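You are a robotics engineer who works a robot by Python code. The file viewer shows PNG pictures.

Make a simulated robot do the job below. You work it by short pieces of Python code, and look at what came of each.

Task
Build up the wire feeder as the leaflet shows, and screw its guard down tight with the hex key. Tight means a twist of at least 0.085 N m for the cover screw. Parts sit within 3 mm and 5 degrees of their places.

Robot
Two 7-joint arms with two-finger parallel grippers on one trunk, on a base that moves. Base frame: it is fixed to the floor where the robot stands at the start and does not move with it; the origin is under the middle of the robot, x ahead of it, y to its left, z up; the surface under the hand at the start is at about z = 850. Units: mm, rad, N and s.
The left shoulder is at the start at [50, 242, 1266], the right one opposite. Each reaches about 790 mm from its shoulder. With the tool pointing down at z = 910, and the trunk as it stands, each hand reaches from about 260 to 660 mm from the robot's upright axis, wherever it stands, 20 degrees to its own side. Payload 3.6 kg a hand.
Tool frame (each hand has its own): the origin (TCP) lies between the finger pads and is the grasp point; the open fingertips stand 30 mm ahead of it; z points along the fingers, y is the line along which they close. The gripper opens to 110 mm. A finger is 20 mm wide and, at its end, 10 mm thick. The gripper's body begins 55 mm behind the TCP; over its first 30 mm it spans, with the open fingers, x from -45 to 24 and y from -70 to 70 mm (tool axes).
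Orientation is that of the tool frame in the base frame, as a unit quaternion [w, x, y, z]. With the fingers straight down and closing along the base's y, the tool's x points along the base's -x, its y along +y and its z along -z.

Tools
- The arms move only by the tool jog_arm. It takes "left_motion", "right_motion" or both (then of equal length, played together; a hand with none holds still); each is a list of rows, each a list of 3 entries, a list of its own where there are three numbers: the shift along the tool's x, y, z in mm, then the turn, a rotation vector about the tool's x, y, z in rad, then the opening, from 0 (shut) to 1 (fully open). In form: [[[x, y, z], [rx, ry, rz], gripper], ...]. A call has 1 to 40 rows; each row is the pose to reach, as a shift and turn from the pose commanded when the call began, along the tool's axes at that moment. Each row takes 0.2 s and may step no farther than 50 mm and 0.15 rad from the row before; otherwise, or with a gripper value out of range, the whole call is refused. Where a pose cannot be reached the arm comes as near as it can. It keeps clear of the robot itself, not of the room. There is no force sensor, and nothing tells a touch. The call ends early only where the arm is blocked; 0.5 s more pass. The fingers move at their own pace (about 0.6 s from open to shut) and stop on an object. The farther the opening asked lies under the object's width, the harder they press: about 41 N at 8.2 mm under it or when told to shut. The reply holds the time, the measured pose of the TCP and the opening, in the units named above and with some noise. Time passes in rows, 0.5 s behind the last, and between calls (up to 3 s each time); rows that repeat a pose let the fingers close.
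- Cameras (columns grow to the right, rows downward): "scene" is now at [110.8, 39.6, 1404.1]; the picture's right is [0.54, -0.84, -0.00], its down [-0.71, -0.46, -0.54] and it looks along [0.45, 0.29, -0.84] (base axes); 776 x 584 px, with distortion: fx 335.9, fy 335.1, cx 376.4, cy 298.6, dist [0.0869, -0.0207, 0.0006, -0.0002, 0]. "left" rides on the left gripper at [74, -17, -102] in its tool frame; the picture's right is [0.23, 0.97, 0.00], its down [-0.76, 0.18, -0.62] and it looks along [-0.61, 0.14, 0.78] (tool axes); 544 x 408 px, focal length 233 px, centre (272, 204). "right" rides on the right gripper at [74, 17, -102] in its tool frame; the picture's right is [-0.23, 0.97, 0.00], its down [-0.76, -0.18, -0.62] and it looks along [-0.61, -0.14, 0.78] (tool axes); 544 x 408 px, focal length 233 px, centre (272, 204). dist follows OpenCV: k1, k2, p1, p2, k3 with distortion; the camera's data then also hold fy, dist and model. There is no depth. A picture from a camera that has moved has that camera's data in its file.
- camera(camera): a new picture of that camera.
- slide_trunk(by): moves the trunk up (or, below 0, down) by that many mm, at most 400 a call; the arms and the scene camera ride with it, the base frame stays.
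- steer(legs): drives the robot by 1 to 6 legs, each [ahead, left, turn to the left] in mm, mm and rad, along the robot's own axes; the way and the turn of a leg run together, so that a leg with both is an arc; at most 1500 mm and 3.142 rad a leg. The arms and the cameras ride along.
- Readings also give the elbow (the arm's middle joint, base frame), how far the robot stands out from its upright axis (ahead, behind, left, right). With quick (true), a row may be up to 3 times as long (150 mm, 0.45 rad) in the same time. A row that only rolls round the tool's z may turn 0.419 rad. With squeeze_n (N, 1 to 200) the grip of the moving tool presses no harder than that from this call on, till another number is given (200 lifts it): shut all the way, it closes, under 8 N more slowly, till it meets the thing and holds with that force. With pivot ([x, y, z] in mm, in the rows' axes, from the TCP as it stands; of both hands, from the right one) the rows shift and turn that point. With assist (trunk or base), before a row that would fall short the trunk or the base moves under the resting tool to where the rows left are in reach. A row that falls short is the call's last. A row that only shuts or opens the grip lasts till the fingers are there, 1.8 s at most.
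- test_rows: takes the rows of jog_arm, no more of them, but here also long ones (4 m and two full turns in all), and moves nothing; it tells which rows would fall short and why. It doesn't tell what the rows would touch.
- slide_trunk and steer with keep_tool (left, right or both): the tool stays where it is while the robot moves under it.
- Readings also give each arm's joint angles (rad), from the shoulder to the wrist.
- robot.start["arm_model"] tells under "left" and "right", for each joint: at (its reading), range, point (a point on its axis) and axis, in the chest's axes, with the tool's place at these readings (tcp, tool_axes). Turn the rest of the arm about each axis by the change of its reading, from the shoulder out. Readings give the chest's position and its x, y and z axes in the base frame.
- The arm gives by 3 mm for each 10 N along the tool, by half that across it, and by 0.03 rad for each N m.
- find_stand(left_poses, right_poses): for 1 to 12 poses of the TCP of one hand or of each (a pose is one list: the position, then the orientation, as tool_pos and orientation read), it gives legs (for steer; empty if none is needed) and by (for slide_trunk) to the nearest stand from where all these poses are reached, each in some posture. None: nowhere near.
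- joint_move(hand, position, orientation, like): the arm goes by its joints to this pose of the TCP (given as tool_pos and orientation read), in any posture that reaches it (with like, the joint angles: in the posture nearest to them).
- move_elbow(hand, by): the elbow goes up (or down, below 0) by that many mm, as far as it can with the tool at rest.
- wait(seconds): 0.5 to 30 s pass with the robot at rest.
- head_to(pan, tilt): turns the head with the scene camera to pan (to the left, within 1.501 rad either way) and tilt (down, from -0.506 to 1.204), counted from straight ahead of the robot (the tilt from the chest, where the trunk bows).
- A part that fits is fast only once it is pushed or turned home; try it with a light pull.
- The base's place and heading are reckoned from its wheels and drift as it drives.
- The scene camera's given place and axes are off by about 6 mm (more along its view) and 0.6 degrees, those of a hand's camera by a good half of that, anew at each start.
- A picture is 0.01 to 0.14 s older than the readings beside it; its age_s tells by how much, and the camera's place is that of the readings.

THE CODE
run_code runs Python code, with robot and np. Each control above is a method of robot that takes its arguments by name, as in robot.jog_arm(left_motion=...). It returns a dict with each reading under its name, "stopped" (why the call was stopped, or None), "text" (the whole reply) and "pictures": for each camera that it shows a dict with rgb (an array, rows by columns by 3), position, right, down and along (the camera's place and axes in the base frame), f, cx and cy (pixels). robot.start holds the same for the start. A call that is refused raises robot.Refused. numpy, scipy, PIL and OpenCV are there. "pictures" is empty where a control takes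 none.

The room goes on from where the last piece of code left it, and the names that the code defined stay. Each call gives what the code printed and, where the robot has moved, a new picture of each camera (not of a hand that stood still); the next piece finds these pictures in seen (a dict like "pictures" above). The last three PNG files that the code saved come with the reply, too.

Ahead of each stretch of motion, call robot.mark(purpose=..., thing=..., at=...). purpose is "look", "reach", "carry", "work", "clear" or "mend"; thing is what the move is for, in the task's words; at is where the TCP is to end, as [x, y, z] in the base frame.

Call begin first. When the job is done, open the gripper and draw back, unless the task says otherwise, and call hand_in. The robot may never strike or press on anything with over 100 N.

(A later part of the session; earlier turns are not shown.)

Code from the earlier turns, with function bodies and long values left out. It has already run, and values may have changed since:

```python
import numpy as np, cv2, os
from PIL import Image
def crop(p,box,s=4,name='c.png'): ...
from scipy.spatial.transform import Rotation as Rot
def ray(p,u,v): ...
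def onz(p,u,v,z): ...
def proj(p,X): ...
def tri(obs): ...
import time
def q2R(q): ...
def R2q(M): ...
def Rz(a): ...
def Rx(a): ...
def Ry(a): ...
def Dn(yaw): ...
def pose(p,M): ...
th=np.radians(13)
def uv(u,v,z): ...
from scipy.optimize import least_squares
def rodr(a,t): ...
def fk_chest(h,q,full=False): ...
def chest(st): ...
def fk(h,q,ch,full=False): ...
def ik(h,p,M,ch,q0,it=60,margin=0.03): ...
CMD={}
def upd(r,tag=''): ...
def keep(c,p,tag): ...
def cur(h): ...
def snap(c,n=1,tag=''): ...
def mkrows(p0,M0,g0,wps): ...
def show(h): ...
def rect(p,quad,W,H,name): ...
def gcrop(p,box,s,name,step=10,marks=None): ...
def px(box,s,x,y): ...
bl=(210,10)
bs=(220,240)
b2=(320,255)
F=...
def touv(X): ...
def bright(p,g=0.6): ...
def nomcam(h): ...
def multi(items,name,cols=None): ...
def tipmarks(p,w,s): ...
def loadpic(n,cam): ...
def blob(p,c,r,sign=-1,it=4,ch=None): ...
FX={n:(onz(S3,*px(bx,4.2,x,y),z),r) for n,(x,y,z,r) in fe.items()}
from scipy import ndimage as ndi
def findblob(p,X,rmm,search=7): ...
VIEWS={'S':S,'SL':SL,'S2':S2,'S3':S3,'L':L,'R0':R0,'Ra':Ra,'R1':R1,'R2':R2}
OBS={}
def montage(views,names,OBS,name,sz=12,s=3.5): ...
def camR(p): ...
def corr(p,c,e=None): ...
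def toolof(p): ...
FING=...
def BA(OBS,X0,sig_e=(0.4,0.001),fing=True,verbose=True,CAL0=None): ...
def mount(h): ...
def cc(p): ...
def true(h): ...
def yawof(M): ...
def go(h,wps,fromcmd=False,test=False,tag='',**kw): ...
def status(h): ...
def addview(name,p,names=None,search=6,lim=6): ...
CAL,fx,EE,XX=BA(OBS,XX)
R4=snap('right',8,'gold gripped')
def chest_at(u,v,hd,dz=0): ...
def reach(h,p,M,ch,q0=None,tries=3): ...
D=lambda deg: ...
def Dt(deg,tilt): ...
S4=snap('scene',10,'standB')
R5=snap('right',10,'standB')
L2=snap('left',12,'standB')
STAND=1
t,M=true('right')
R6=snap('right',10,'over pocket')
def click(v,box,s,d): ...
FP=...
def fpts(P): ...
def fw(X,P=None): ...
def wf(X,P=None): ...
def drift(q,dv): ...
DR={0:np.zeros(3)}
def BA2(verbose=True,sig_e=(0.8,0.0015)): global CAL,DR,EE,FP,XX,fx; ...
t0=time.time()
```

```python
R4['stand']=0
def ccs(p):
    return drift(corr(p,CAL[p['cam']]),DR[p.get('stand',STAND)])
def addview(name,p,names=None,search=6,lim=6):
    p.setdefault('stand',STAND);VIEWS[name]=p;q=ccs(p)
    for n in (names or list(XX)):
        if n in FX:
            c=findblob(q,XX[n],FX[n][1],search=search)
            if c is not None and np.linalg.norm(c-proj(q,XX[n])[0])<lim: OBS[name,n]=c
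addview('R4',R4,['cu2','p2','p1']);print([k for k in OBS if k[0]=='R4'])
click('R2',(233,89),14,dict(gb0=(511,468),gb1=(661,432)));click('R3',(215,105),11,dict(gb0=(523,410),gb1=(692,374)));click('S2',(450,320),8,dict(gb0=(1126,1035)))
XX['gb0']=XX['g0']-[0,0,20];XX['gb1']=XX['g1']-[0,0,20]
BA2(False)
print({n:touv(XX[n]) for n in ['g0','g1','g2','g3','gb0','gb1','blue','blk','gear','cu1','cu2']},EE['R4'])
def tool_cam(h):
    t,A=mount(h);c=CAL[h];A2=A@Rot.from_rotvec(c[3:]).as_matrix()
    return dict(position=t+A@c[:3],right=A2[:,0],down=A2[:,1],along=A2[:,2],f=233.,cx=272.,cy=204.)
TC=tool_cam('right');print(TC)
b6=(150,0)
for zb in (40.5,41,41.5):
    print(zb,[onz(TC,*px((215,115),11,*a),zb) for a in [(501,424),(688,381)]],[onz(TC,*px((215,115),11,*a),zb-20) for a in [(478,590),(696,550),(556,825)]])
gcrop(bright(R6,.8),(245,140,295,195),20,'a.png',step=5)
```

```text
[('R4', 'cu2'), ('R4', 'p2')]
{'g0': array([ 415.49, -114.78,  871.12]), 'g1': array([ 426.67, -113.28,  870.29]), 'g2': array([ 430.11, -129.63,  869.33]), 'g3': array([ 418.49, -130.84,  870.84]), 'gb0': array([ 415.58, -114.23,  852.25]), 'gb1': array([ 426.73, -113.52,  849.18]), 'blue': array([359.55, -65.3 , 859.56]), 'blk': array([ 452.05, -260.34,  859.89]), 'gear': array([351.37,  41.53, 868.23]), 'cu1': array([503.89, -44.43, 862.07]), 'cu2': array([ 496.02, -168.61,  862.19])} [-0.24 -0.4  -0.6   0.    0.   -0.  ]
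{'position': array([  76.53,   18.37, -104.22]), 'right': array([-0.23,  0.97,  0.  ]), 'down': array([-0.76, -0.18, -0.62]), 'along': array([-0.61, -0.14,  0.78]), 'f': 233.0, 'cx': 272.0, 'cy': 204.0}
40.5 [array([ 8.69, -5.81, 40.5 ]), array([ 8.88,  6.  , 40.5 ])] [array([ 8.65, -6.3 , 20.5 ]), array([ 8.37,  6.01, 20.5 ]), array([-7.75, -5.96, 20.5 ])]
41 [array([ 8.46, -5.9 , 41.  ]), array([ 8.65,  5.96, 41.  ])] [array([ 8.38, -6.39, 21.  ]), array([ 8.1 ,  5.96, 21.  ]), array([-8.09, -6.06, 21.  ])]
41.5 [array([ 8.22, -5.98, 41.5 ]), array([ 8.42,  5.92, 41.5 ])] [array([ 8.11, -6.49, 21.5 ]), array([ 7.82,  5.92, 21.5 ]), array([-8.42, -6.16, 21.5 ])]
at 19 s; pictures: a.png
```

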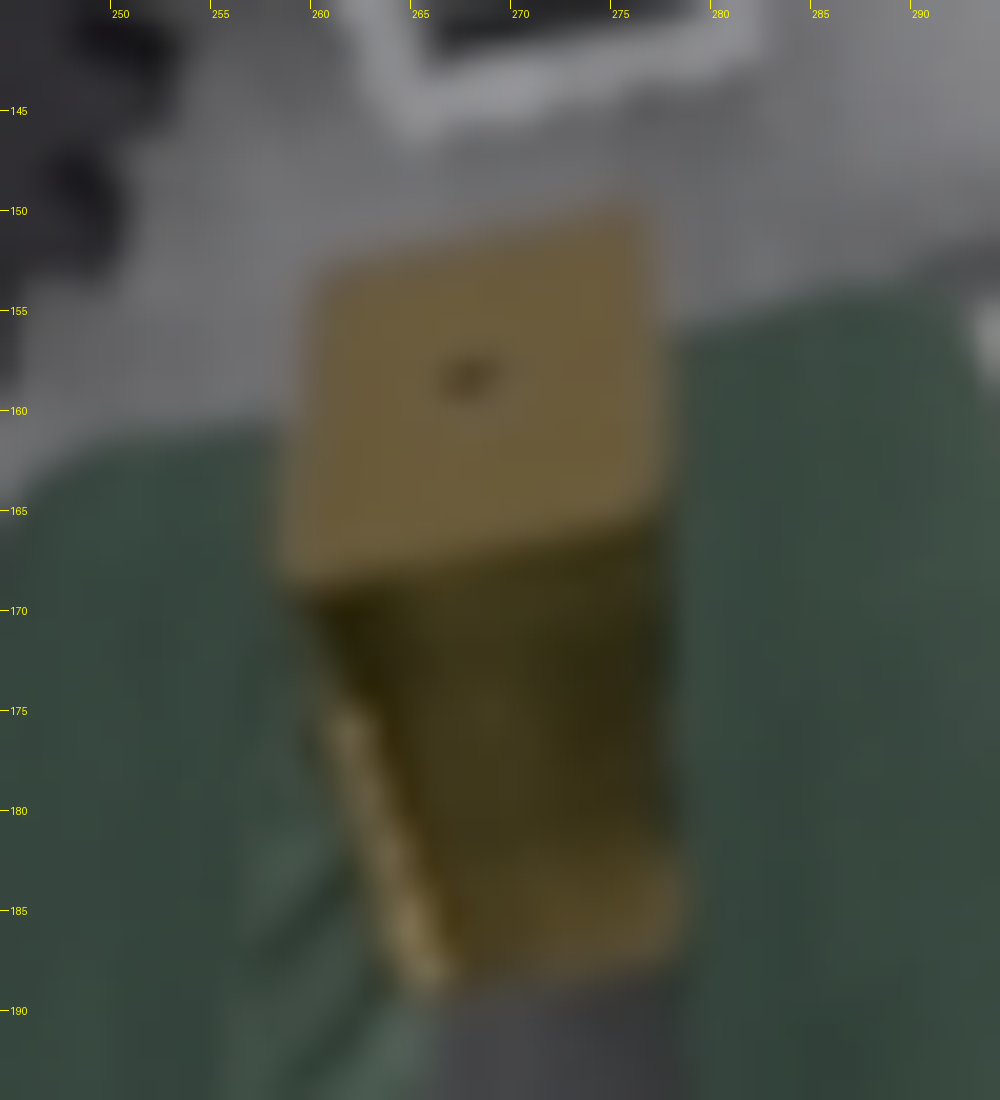

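```python
def seg(a,b,step=2.0,trim=0.8):
    a=np.array(a,float);b=np.array(b,float);L_=np.linalg.norm(b-a);d=(b-a)/L_;n=max(2,int((L_-2*trim)/step)+1)
    return [(a+d*s,d) for s in np.linspace(trim,L_-trim,n)]
def loop(ps,**k): return sum([seg(ps[i],ps[(i+1)%len(ps)],**k) for i in range(len(ps))],[])
def circ(c,r,n=24,a0=0,a1=2*np.pi):
    return [(np.array(c,float)+r*np.array([np.cos(a),np.sin(a),0]),np.array([-np.sin(a),np.cos(a),0])) for a in np.linspace(a0,a1,n,endpoint=False)]
def feeder_edges(parts=('blocks','holes','pocket','deck')):
    d=fpts(FP);E=[]
    if 'blocks' in parts:
        for s in 'LR': E+=loop([d['b'+s+k] for k in('fi','fo','bo','bi')],step=2.5,trim=1.5)
    if 'holes' in parts:
        for s in 'LR': E+=circ(d['hole'+s],2.4,12)
    if 'pocket' in parts:
        E+=loop([d['po'+k] for k in('fl','fr','br','bl')],step=1.5)+loop([d['pi'+k] for k in('fl','fr','br','bl')],step=1.5)
    if 'deck' in parts: E+=seg(d['dFL'],d['dFR'],step=5)+seg(d['dBL'],d['dBR'],step=5)
    return E
def boxpts(x,y,z): return [(a,b,c) for a in x for b in y for c in z]
def handmask(p,w,extra=(),grow=3):
    TCm=tool_cam(p['cam']);m=np.zeros(p['rgb'].shape[:2],np.uint8)
    sh=[boxpts((-10,10),(s*w/2,s*(w/2+11)),(30,0)) for s in(1,-1)]+[boxpts((-11,11),(s*w/2,s*(w/2+20)),(3,-55)) for s in(1,-1)]+list(extra)
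    for b in sh: cv2.fillConvexPoly(m,cv2.convexHull(np.int32(proj(TCm,b).round())),1)
    poly=np.int32([(70,330),(106,268),(440,218),(490,280),(544,330),(544,408),(0,408)])
    if p['cam']=='left': poly=np.int32([(0,330),(40,275),(92,217),(444,266),(495,330),(544,330),(544,408),(0,408)])
    cv2.fillPoly(m,[poly],1)
    return cv2.dilate(m,np.ones((2*grow+1,2*grow+1),np.uint8))>0
def findedges(p,q,X,Dv,rng_=3.0,mask=None,minstr=2.0,pol=0,ch=None):
    img=p['rgb'].astype(np.float32)
    if ch is not None: img=(img@np.array(ch,np.float32))[...,None]
    c=proj(q,X);tn=proj(q,X+Dv*0.2)-c;tn/=np.linalg.norm(tn,axis=1)[:,None];nr=np.c_[tn[:,1],-tn[:,0]]
    ss=np.arange(-rng_-1,rng_+1.01,0.25);prof=0
    for dt in(-0.8,0,0.8):
        P_=c[:,None,:]+nr[:,None,:]*ss[None,:,None]+tn[:,None,:]*dt
        prof=prof+np.stack([ndi.map_coordinates(img[...,k],[P_[...,1],P_[...,0]],order=3,mode='nearest') for k in range(img.shape[2])],-1)/3
    g=ndi.gaussian_filter1d(prof,2.0,axis=1,order=1,mode='nearest')*4
    g=np.sqrt((g**2).mean(-1)) if pol==0 else np.clip(g.mean(-1)*pol,0,None)
    out=[];H,W=img.shape[:2]
    for i in range(len(c)):
        if not(3<c[i,0]<W-4 and 3<c[i,1]<H-4):continue
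        if mask is not None and mask[int(round(c[i,1])),int(round(c[i,0]))]:continue
        gi=g[i];ks=[k for k in range(4,len(ss)-4) if gi[k]>=gi[k-1] and gi[k]>gi[k+1] and gi[k]>minstr]
        if not ks:continue
        k=max(ks,key=lambda k:gi[k]*np.exp(-0.5*(ss[k]/rng_)**2*1.5))
        dd=0.5*(gi[k-1]-gi[k+1])/(gi[k-1]-2*gi[k]+gi[k+1]);out.append((i,c[i]+nr[i]*(ss[k]+0.25*dd),nr[i],gi[k]))
    return out
def locate(p,edges,mask=None,sig=(2.0,0.002),rngs=(4,2.5,1.5),e0=None,name=None,verbose=True,box=None,s=4):
    # returns the camera in the model's (base) frame
    X=fw([a for a,b in edges]);Dv=np.array([b for a,b in edges])@Rz(FP['a']).T;e=np.zeros(6) if e0 is None else np.array(e0,float)
    base=ccs(p);mk=lambda e:corr(base,np.zeros(6),e)
    for r_ in rngs:
        f=findedges(p,mk(e),X,Dv,r_,mask);I=[a[0] for a in f];U=np.array([a[1] for a in f]);N=np.array([a[2] for a in f]);w=np.clip(np.array([a[3] for a in f])/8,0.3,1)
        fun=lambda e:np.r_[((proj(mk(e),X[I])-U)*N).sum(1)*w/0.5,e/np.r_[[sig[0]]*3,[sig[1]]*3]]
        so=least_squares(fun,e,loss='cauchy',f_scale=1.0,x_scale=[1,1,1,.005,.005,.005]);e=so.x
    rs=((proj(mk(e),X[I])-U)*N).sum(1)
    if verbose: print('locate: n',len(I),'med|r| %.2f'%np.median(np.abs(rs)),'e',e[:3],np.degrees(e[3:]))
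    q=mk(e);q['e']=e
    if name: gcrop(bright(p,.8),box or (0,0,544,260),s if box else 2.8,name,marks=proj(q,X[I]),step=20)
    return q
def toolfrom(q):
    TCm=tool_cam(q['cam']);M=camR(q)@camR(TCm).T;return q['position']-M@TCm['position'],M
goldbox=boxpts((-8,9),(-6,6),(20,41))
q=locate(R6,feeder_edges(),handmask(R6,11,[goldbox]),name='a.png');print(EE['R6'])
Mf=Dn(FP['a']-np.pi/2)
tgt=fw([0,0,FP['zk']+4])-Mf@[0.7,0.05,40.3]
def gov(h,q,wps,**kw):
    # move with the tool's present pose taken from the located picture q
    CMD[h]=toolfrom(q);return go(h,wps,fromcmd=True,**kw)
r=gov('right',q,[dict(p=tgt+[0,0,12],M=Mf,v=25),dict(p=tgt,n=2)])
R7=snap('right',10,'at pocket');q7=locate(R7,feeder_edges(),handmask(R7,11,[goldbox]),name='b.png')
t,M=toolfrom(q7);print('foot in feeder frame',wf(t+M@[0.7,0.05,40.3]),'rot',np.degrees(Rot.from_matrix(M@Mf.T).as_rotvec()))
d=fpts(FP)
gcrop(bright(R7,.8),(240,125,300,180),20,'c.png',step=5,marks=np.r_[proj(q7,fw([d['pi'+k] for k in('fl','fr','br','bl')]+[d['po'+k] for k in('fl','fr','br','bl')])),proj(TC,[(8.7,y,40.3) for y in(-5.95,6.05)])])
```

```text
locate: n 230 med|r| 0.18 e [ 0.98  0.97 -0.58] [-0.08  0.26  0.04]
[ 0.09  0.61 -0.02  0.   -0.   -0.  ]
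right true [319.85 327.91 942.27] yaw -77.41 | off [-0.99  0.21  0.69] deg [ 0.33 -0.11 -0.17] | read-true [ 0.85 -0.01 -0.87] w 11.1 q [ 1.55 -0.02 -1.93  1.78 -2.19  1.48 -0.48] t 20.2
locate: n 138 med|r| 0.13 e [ 1.01 -0.51 -1.16] [-0.    0.53  0.01]
foot in feeder frame [ -1.21   0.19 900.83] rot [ 0.32  0.42 -0.16]
at 20 s; pictures: scene, right, a.png, b.png, c.png
```

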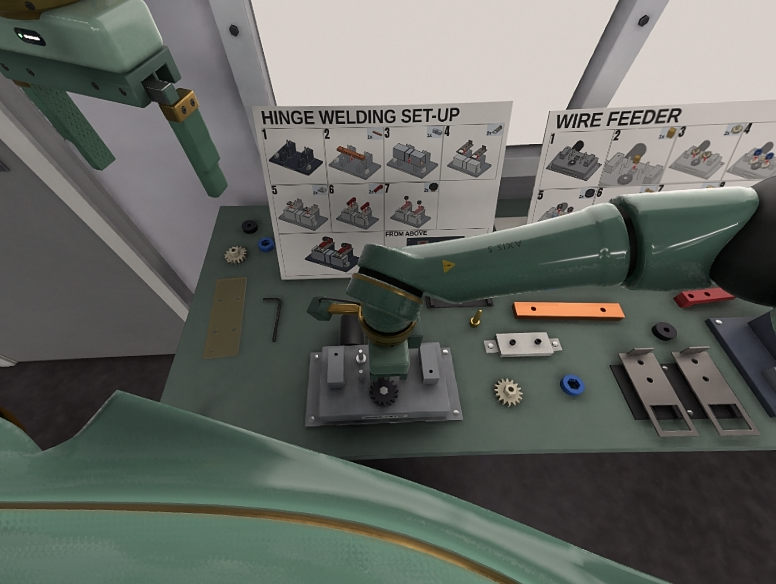

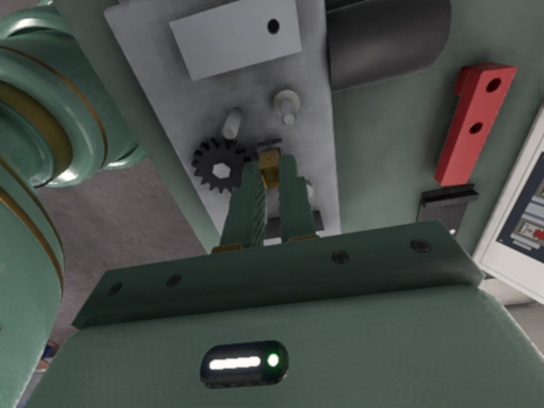

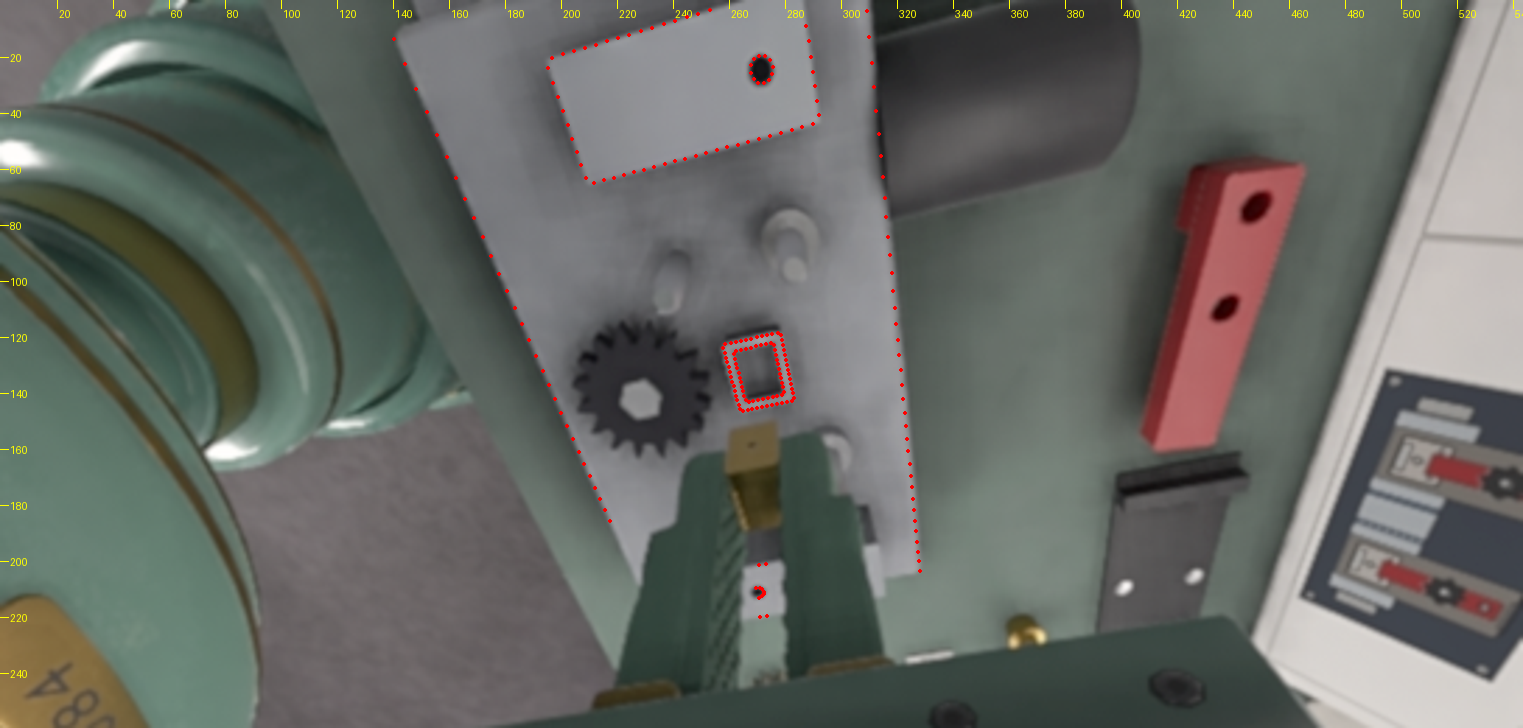

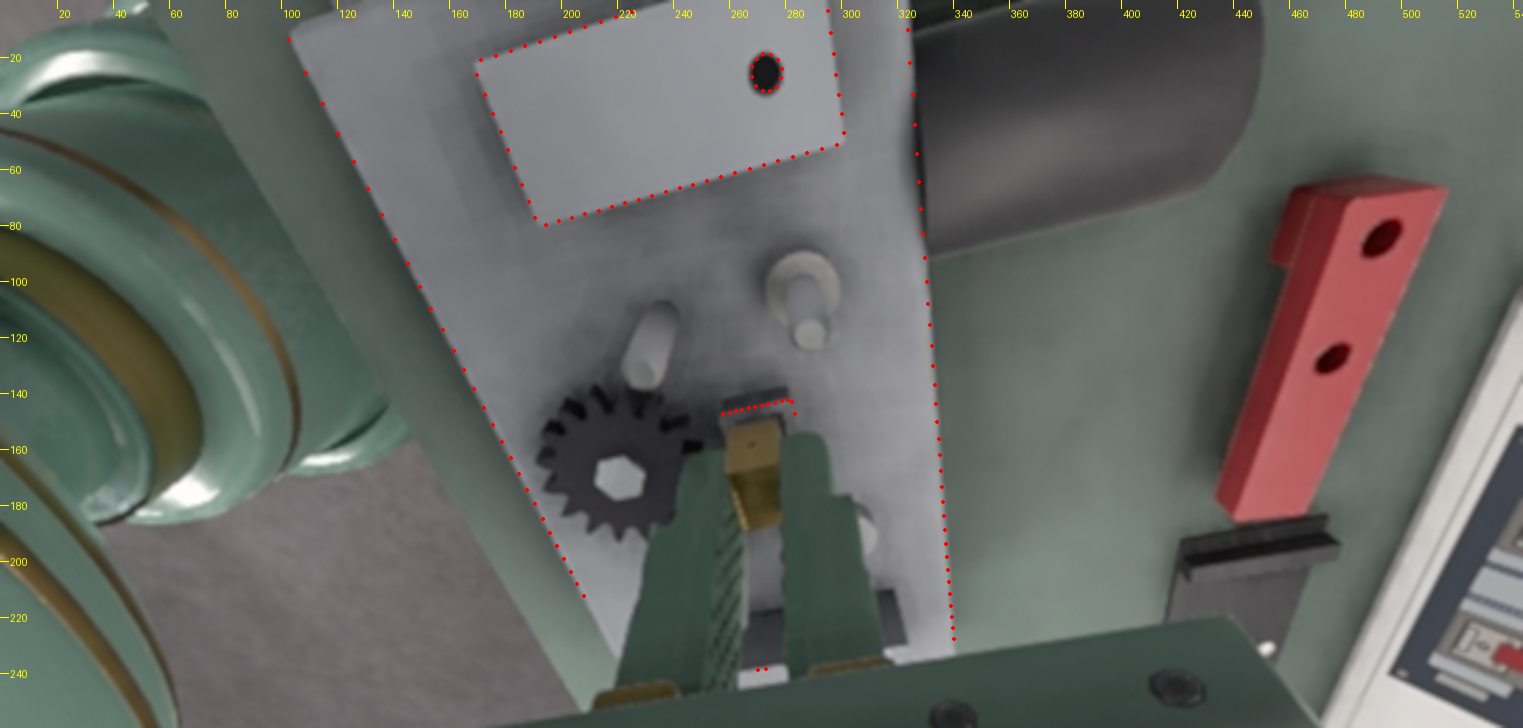

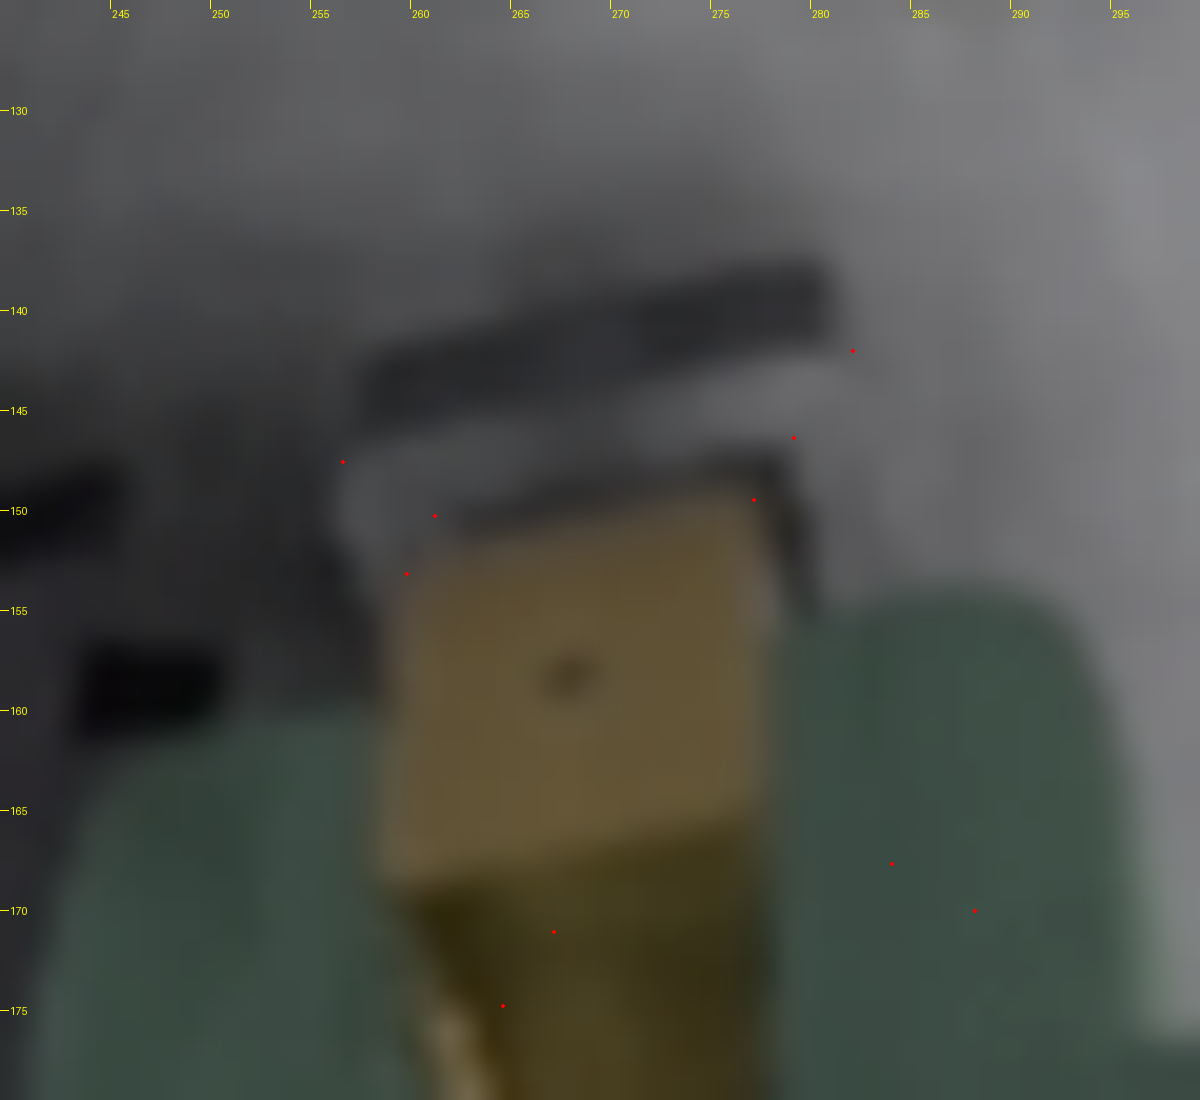

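```python
foot=np.array([0.7,0.05,40.3])
tgt=fw([0,0,FP['zk']+1.5])-Mf@foot
r=gov('right',q7,[dict(p=tgt,M=Rot.from_rotvec(np.radians([0,0.3,0])).as_matrix()@Mf,n=1)])
R8=snap('right',10,'at pocket');q8=locate(R8,feeder_edges(),handmask(R8,11,[goldbox]))
t,M=toolfrom(q8);print('foot in feeder frame',wf(t+M@foot),'rot',np.degrees(Rot.from_matrix(M@Mf.T).as_rotvec()))
gcrop(bright(R8,.8),(240,125,300,180),20,'c.png',step=5,marks=np.r_[proj(q8,fw([d['pi'+k] for k in('fl','fr','br','bl')]+[d['po'+k] for k in('fl','fr','br','bl')])),proj(TC,[(8.7,y,40.3) for y in(-5.95,6.05)])])
```

```text
right true [321.39 326.98 940.14] yaw -77.41 | off [ 0.55 -0.73  1.06] deg [-0.26 -0.38 -0.18] | read-true [ 1.21 -0.18 -0.74] w 11.1 q [ 1.55 -0.03 -1.93  1.77 -2.18  1.48 -0.49] t 21.0
locate: n 139 med|r| 0.14 e [ 0.87  0.2  -0.7 ] [ 0.05  0.45 -0.  ]
foot in feeder frame [  0.21  -0.64 899.08] rot [-0.2   0.37 -0.18]
at 21 s; pictures: scene, c.png
```

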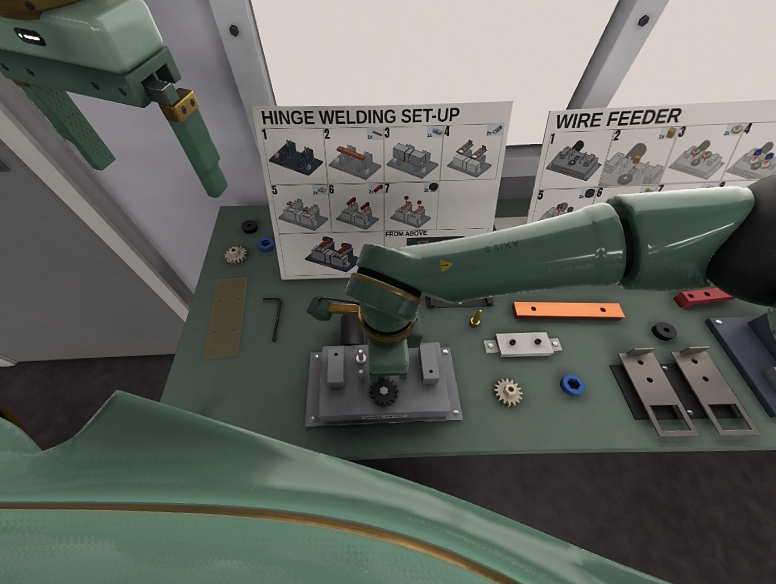

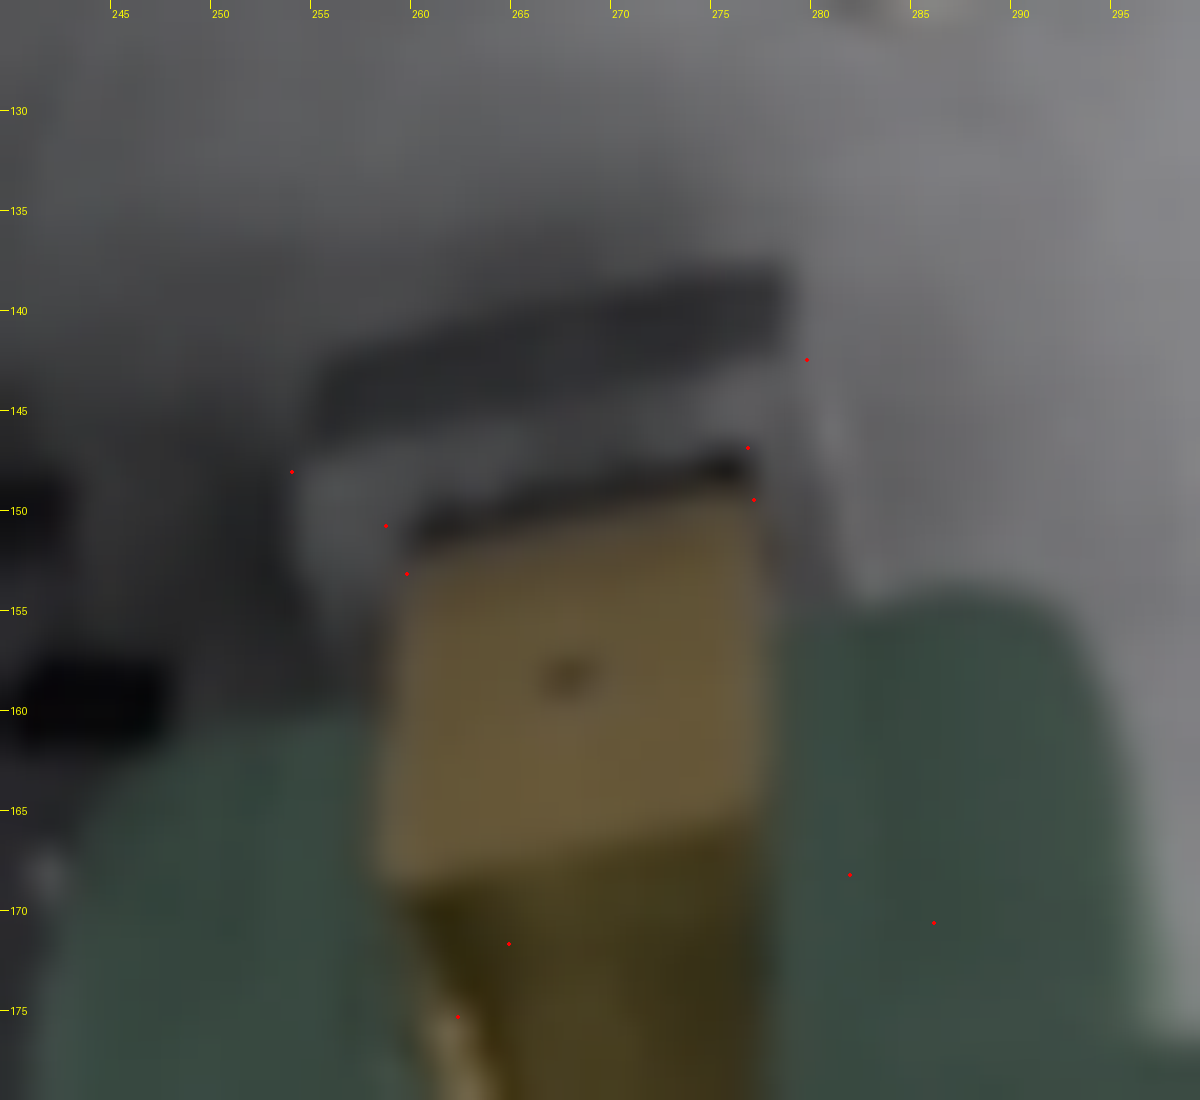

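```python
def rel(h,steps,frame=None,**kw):
    # steps: shifts (cumulative, feeder axes) from the commanded pose
    p0,M0=CMD[h];A=Rz(FP['a']) if frame is None else frame;wps=[]
    for s in steps:
        s=dict(s) if isinstance(s,dict) else dict(d=s);w=dict(p=p0+A@np.array(s.pop('d',(0,0,0)),float),M=Rz(np.radians(s.pop('yaw',0)))@M0);w.update(s);wps.append(w)
    return go(h,wps,fromcmd=True,**kw)
def look(h,w,extra=(),pt=(0,0,30),parts=('blocks','holes','pocket','deck'),box=None,s=None,marks=None,n=8,name='a.png',g=.8,**kw):
    p=snap(h,n,'look');q=locate(p,feeder_edges(parts),handmask(p,w,extra),**kw);t,M=toolfrom(q)
    print('point in feeder frame',wf(t+M@np.array(pt,float)),'yaw rel %.2f'%(yawof(M)-np.degrees(FP['a'])),'lean',np.degrees(Rz(-FP['a'])@M[:,2])[:2])
    if box: gcrop(bright(p,g),box,s or 1200//(box[2]-box[0]),name,marks=None if marks is None else proj(q,fw(marks)))
    return p,q
r=rel('right',[dict(d=(-0.15,0.5,-1.0),n=1),dict(d=(-0.15,0.5,-5.5),n=2)])
p,q=look('right',11,[goldbox],foot,box=(240,125,300,180))
```

```text
right true [320.79 328.78 934.46] yaw -77.37 | off [0.21 0.62 0.88] deg [-0.2  -0.41 -0.14] | read-true [-0.49  1.22 -0.16] w 11.1 q [ 1.54 -0.04 -1.94  1.76 -2.19  1.47 -0.48] t 21.9
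locate: n 123 med|r| 0.07 e [ 0.47 -0.54 -0.32] [0.23 0.61 0.04]
point in feeder frame [ -0.76   1.17 893.54] yaw rel -90.10 lean [-0.48  0.14]
at 22 s; pictures: scene, right, a.png
```

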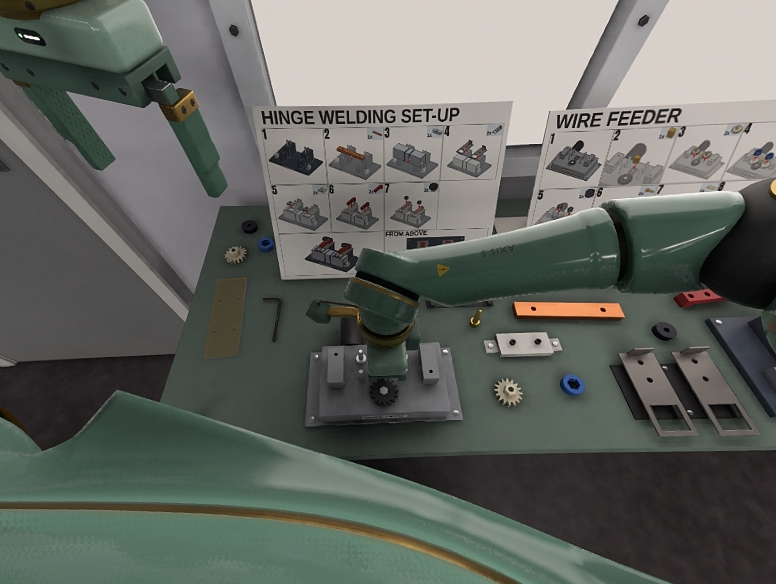

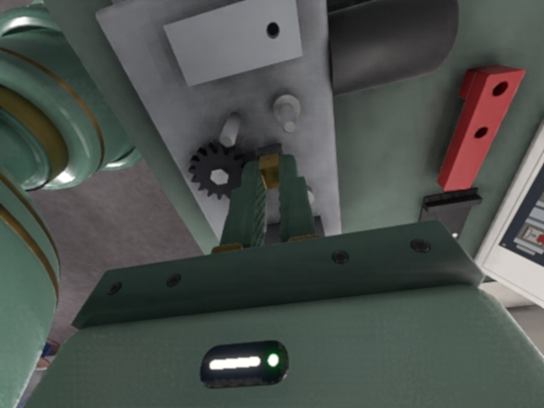

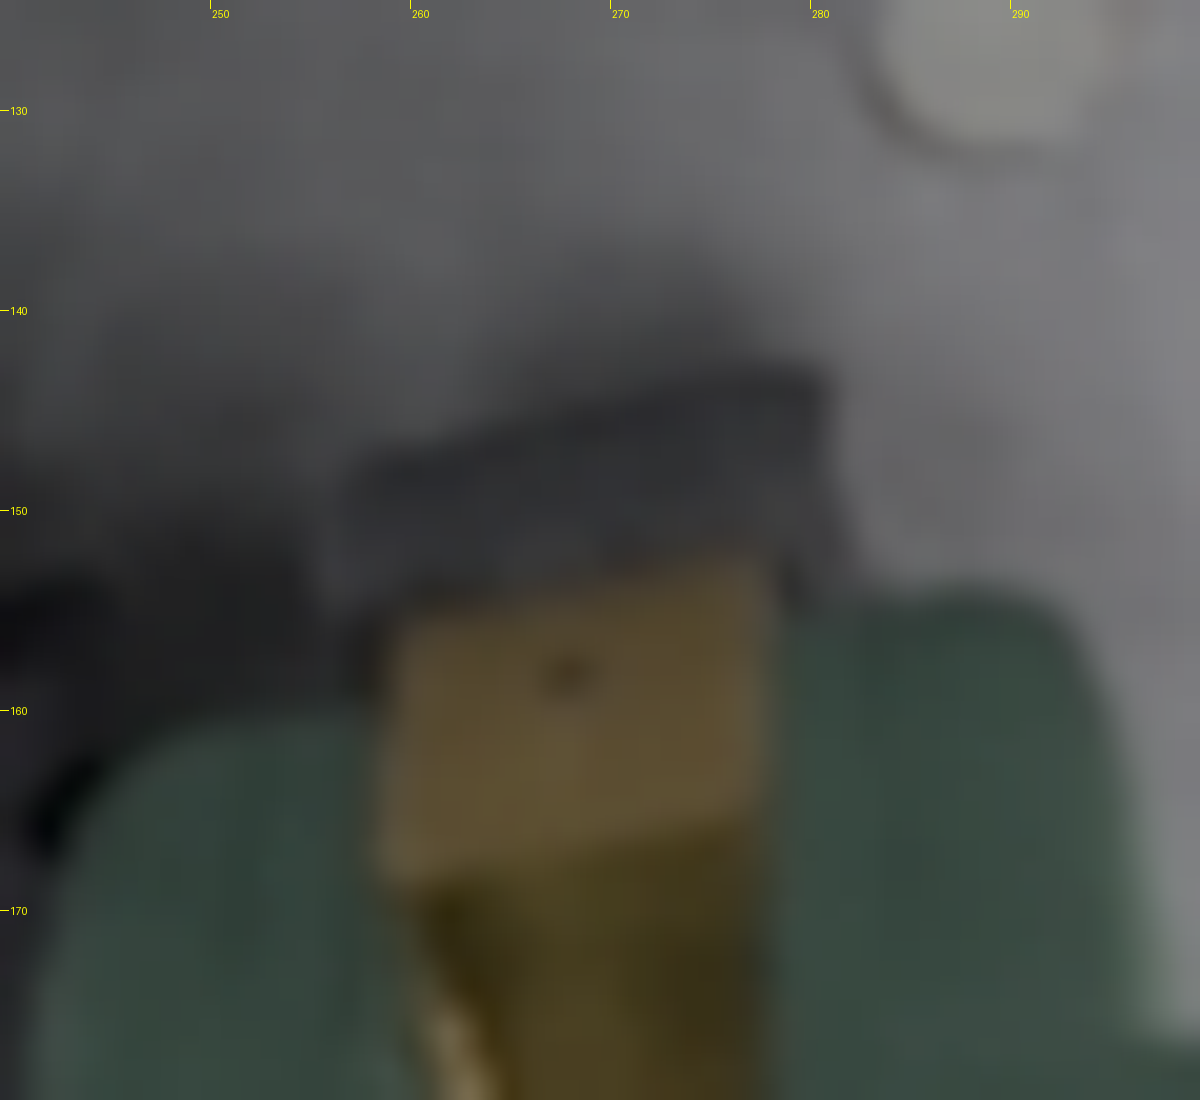

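```python
r=rel('right',[dict(d=(0.5,-0.7,-5.8),n=2)])
p,q=look('right',11,[goldbox],foot,box=(240,125,300,180))
```

```text
right true [319.79 328.09 933.86] yaw -77.35 | off [-1.44  0.5   6.08] deg [ 0.03 -0.34 -0.11] | read-true [ 0.01 -0.49 -0.16] w 11.1 q [ 1.53 -0.03 -1.94  1.75 -2.19  1.47 -0.49] t 22.6
locate: n 123 med|r| 0.07 e [ 1.95 -0.23 -1.  ] [0.12 0.64 0.03]
point in feeder frame [ -0.54   0.61 892.42] yaw rel -90.08 lean [-0.56  0.28]
at 23 s; pictures: scene, a.png
```

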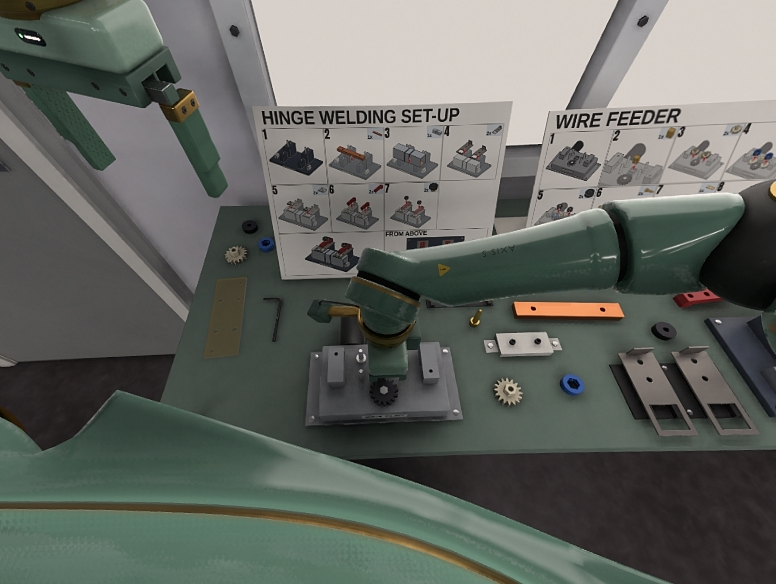

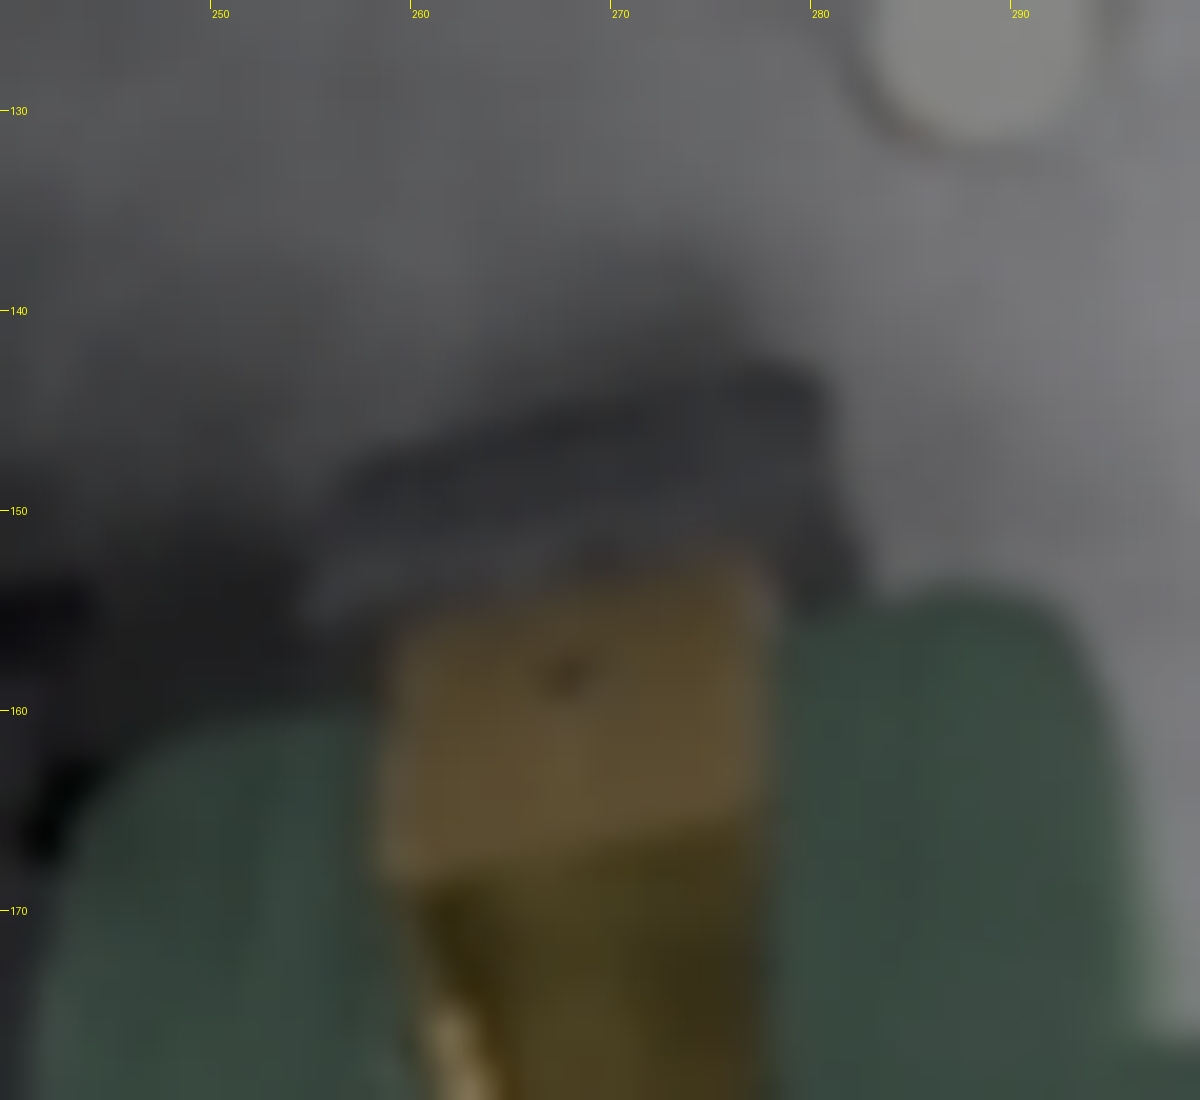

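```python
def onplane(q,u,v,axis,val):
    o,dv=ray(q,u,v);o=wf(o);dv=dv@Rz(FP['a']);return o+dv*(val-o[axis])/dv[axis]
def cce(v): return drift(corr(VIEWS[v],CAL[VIEWS[v]['cam']],EE[v]),DR[VIEWS[v]['stand']])
print(onplane(cce('S'),*px(bs,9,1107,580),1,-85),onplane(cce('S'),*px(bs,9,444,368),1,61))
print(onplane(cce('S2'),*px(b2,8,927,614),1,-85),onplane(cce('S2'),*px(b2,8,443,245),1,61))
print('bore',onplane(q,267.7,158.2,1,8))
gcrop(bright(R6,.8),(250,110,295,155),22,'a.png',step=5,marks=proj(cce('R6'),fw([(a,-8.4,z) for a in(-3,3) for z in (897.2,892.4,888)])))
```

```text
[ -0.81 -85.   904.23] [  0.89  61.   903.09]
[  0.88 -85.   902.96] [ -0.16  61.   904.08]
bore [ -0.97   8.   900.93]
at 23 s; pictures: a.png
```

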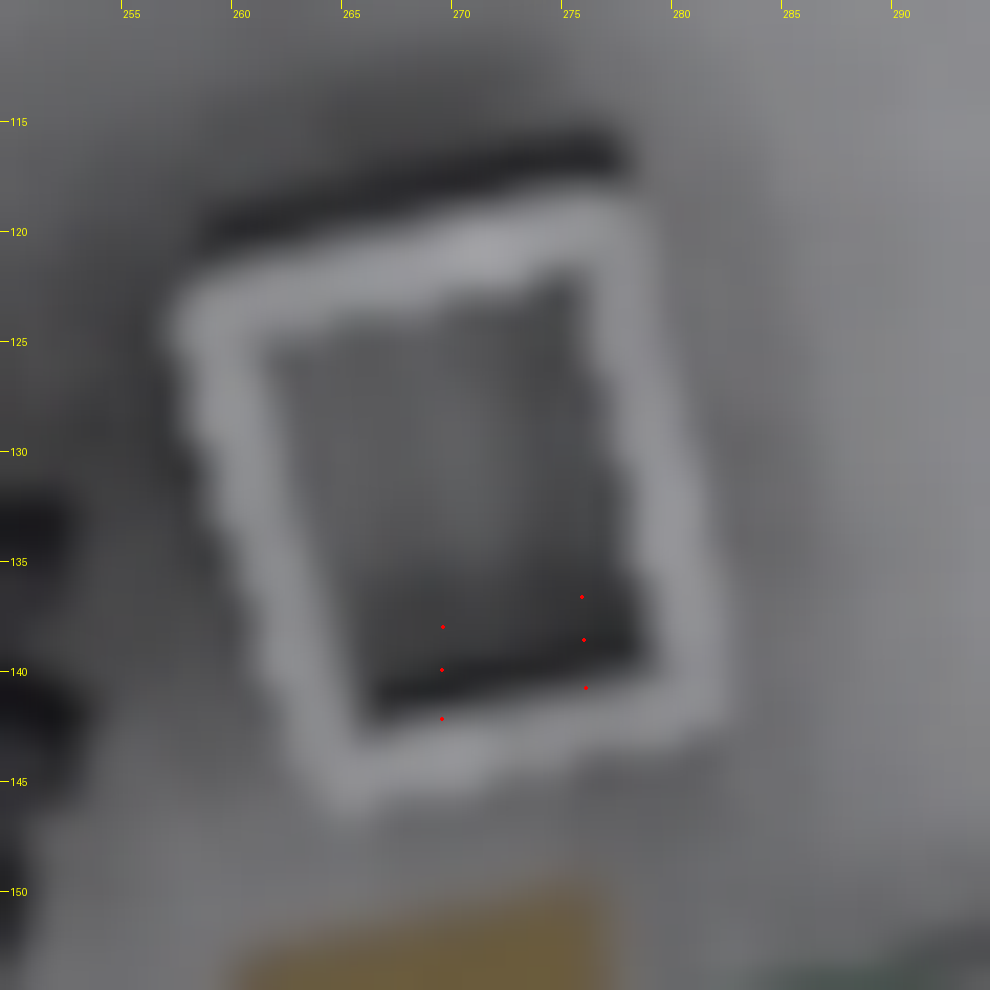

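```python
def ortho(q,c,z,half=30,s=8,A=None,g=1.0,rgb=None):
    # top view in feeder axes: +u up, +v left
    A=Rz(FP['a']) if A is None else A;n=int(2*half*s);a=(np.arange(n)+.5)/s-half;U,V=np.meshgrid(-a,-a,indexing='ij')
    X=np.c_[U.ravel(),V.ravel(),np.zeros(n*n)]@A.T+[c[0],c[1],z];P_=proj(q,X).astype(np.float32)
    im=cv2.remap(q['rgb'] if rgb is None else rgb,P_[:,0].reshape(n,n),P_[:,1].reshape(n,n),cv2.INTER_CUBIC)
    return (255*(im/255.)**g).astype(np.uint8)
def sample(q,X,ch=(1/3,1/3,1/3)):
    P_=proj(q,X);return ndi.map_coordinates(q['rgb'].astype(float)@np.array(ch),[P_[:,1],P_[:,0]],order=3,mode='nearest')
def teeth(q,c,z,r=21,Ns=range(14,22),sign=1,arc=None,ch=(1/3,1/3,1/3)):
    a=np.linspace(0,2*np.pi,720,endpoint=False);v=0
    for dr in(-.7,0,.7): v=v+sample(q,np.c_[c[0]+(r+dr)*np.cos(a+FP['a']),c[1]+(r+dr)*np.sin(a+FP['a']),np.full(720,z)],ch)*sign/3
    v=v-ndi.gaussian_filter1d(v,20,mode='wrap');w=np.ones(720) if arc is None else (np.abs((np.degrees(a)-arc[0]+180)%360-180)<arc[1])*1.
    o={N:(v*w*np.exp(1j*N*a)).sum()/w.sum() for N in Ns}
    return {N:(round(abs(x),1),round(np.degrees(np.angle(x))/N,2)) for N,x in o.items()}
def sheet(ims,name,cols=None):
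    cols=cols or len(ims);H=max(i.shape[0] for i in ims);W=max(i.shape[1] for i in ims);o=np.zeros((H*((len(ims)+cols-1)//cols),W*cols,3),np.uint8)
    for k,i in enumerate(ims):o[(k//cols)*H:(k//cols)*H+i.shape[0],(k%cols)*W:(k%cols)*W+i.shape[1]]=i
    Image.fromarray(o).save(name)
pc=fw([FP['un'],0,0])
for v in ['R6','S4','S','L']: print(v,teeth(cce(v),pc,894,sign=-1,Ns=[16,17,18,19,20]))
for v in ['S2','S3','S4','S']: print(v,teeth(cce(v),XX['gear'],854,Ns=[15,16,17,18]))
sheet([ortho(cce('R6'),pc,894,g=.6),ortho(cce('R5'),pc,894,g=.6),ortho(cce('S4'),pc,894,g=.6),ortho(cce('S2'),XX['gear'],868),ortho(cce('S3'),XX['gear'],868),ortho(cce('S4'),XX['gear'],868)],'a.png',3)
```

```text
R6 {16: (np.float64(6.6), np.float64(-0.14)), 17: (np.float64(2.0), np.float64(-8.54)), 18: (np.float64(2.8), np.float64(6.02)), 19: (np.float64(1.0), np.float64(-0.63)), 20: (np.float64(0.5), np.float64(7.84))}
S4 {16: (np.float64(2.9), np.float64(0.02)), 17: (np.float64(0.6), np.float64(10.0)), 18: (np.float64(0.5), np.float64(-8.15)), 19: (np.float64(0.8), np.float64(-5.76)), 20: (np.float64(0.2), np.float64(8.68))}
S {16: (np.float64(7.1), np.float64(-0.02)), 17: (np.float64(1.4), np.float64(6.61)), 18: (np.float64(6.9), np.float64(5.86)), 19: (np.float64(1.8), np.float64(-7.71)), 20: (np.float64(1.8), np.float64(8.77))}
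L {16: (np.float64(3.4), np.float64(0.0)), 17: (np.float64(0.5), np.float64(3.64)), 18: (np.float64(0.8), np.float64(9.03)), 19: (np.float64(0.0), np.float64(-6.66)), 20: (np.float64(0.3), np.float64(-6.35))}
S2 {15: (np.float64(7.5), np.float64(1.01)), 16: (np.float64(22.4), np.float64(-9.97)), 17: (np.float64(10.3), np.float64(-9.29)), 18: (np.float64(5.9), np.float64(-8.87))}
S3 {15: (np.float64(7.4), np.float64(0.49)), 16: (np.float64(25.5), np.float64(-9.95)), 17: (np.float64(9.6), np.float64(-8.86)), 18: (np.float64(4.0), np.float64(-6.77))}
S4 {15: (np.float64(8.0), np.float64(4.88)), 16: (np.float64(22.4), np.float64(-9.87)), 17: (np.float64(11.4), np.float64(8.88)), 18: (np.float64(5.4), np.float64(6.91))}
S {15: (np.float64(5.9), np.float64(0.0)), 16: (np.float64(23.2), np.float64(-10.09)), 17: (np.float64(11.9), np.float64(-8.57)), 18: (np.float64(4.6), np.float64(-7.76))}
at 23 s; pictures: a.png
```

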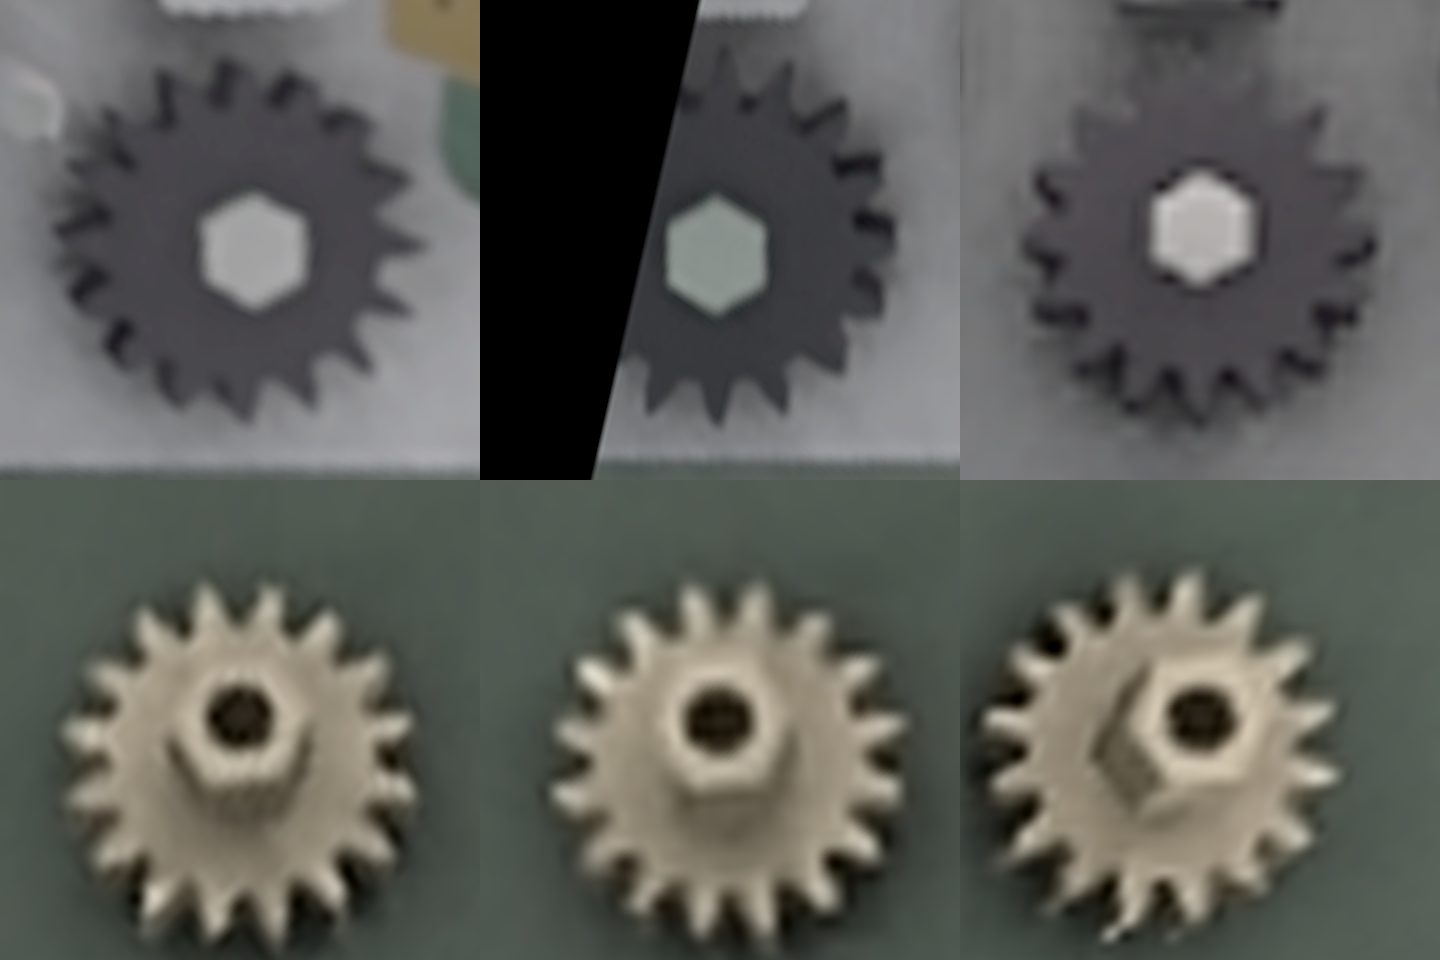

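```python
robot.mark(purpose='clear',thing='brass centre guide',at=[float(a) for a in fw([0,0,985])])
r=rel('right',[dict(d=(-0.5,0.3,5),g=0.1,n=1),dict(d=(-0.5,0.3,5),g=0.2,n=1),dict(d=(-0.5,0.3,6),g=0.24,n=1),dict(d=(0,0,52),g=0.27,n=2)])
p,q=look('right',30,box=(170,60,370,200),s=7)
def Df(deg): return Dn(FP['a']+np.radians(deg))
g1=XX['gear'].copy()
robot.mark(purpose='reach',thing='first gear',at=[g1[0],g1[1],889.])
r=go('right',[dict(p=fw([-15,-110,985]),v=45,M=Df(-88)),dict(p=[g1[0],g1[1],945],M=Df(-85),v=45),dict(p=[g1[0],g1[1],918],n=2)])
G1=snap('right',10,'gear1');gcrop(G1,(200,90,340,200),9,'b.png')
```

```text
right true [322.16 327.52 982.85] yaw -77.30 | off [ 0.93 -0.06  3.07] deg [ 0.11 -0.68 -0.07] | read-true [ 0.44  0.78 -0.25] w 30.2 q [ 1.63 -0.01 -1.87  1.83 -2.12  1.53 -0.5 ] t 24.0
locate: n 241 med|r| 0.22 e [ 0.07  0.36 -0.32] [-0.03  0.2   0.08]
point in feeder frame [  1.17  -0.81 952.58] yaw rel -89.99 lean [0.19 0.04]
right true [333.47 117.   915.94] yaw -72.35 | off [ 0.45 -2.51 -2.06] deg [-0.1  -0.13 -0.12] | read-true [ 0.43  0.4  -0.44] w 30.2 q [ 1.61  0.6  -2.1   2.08 -2.27  1.31 -0.79] t 26.0
at 26 s; pictures: scene, right, a.png, b.png
```

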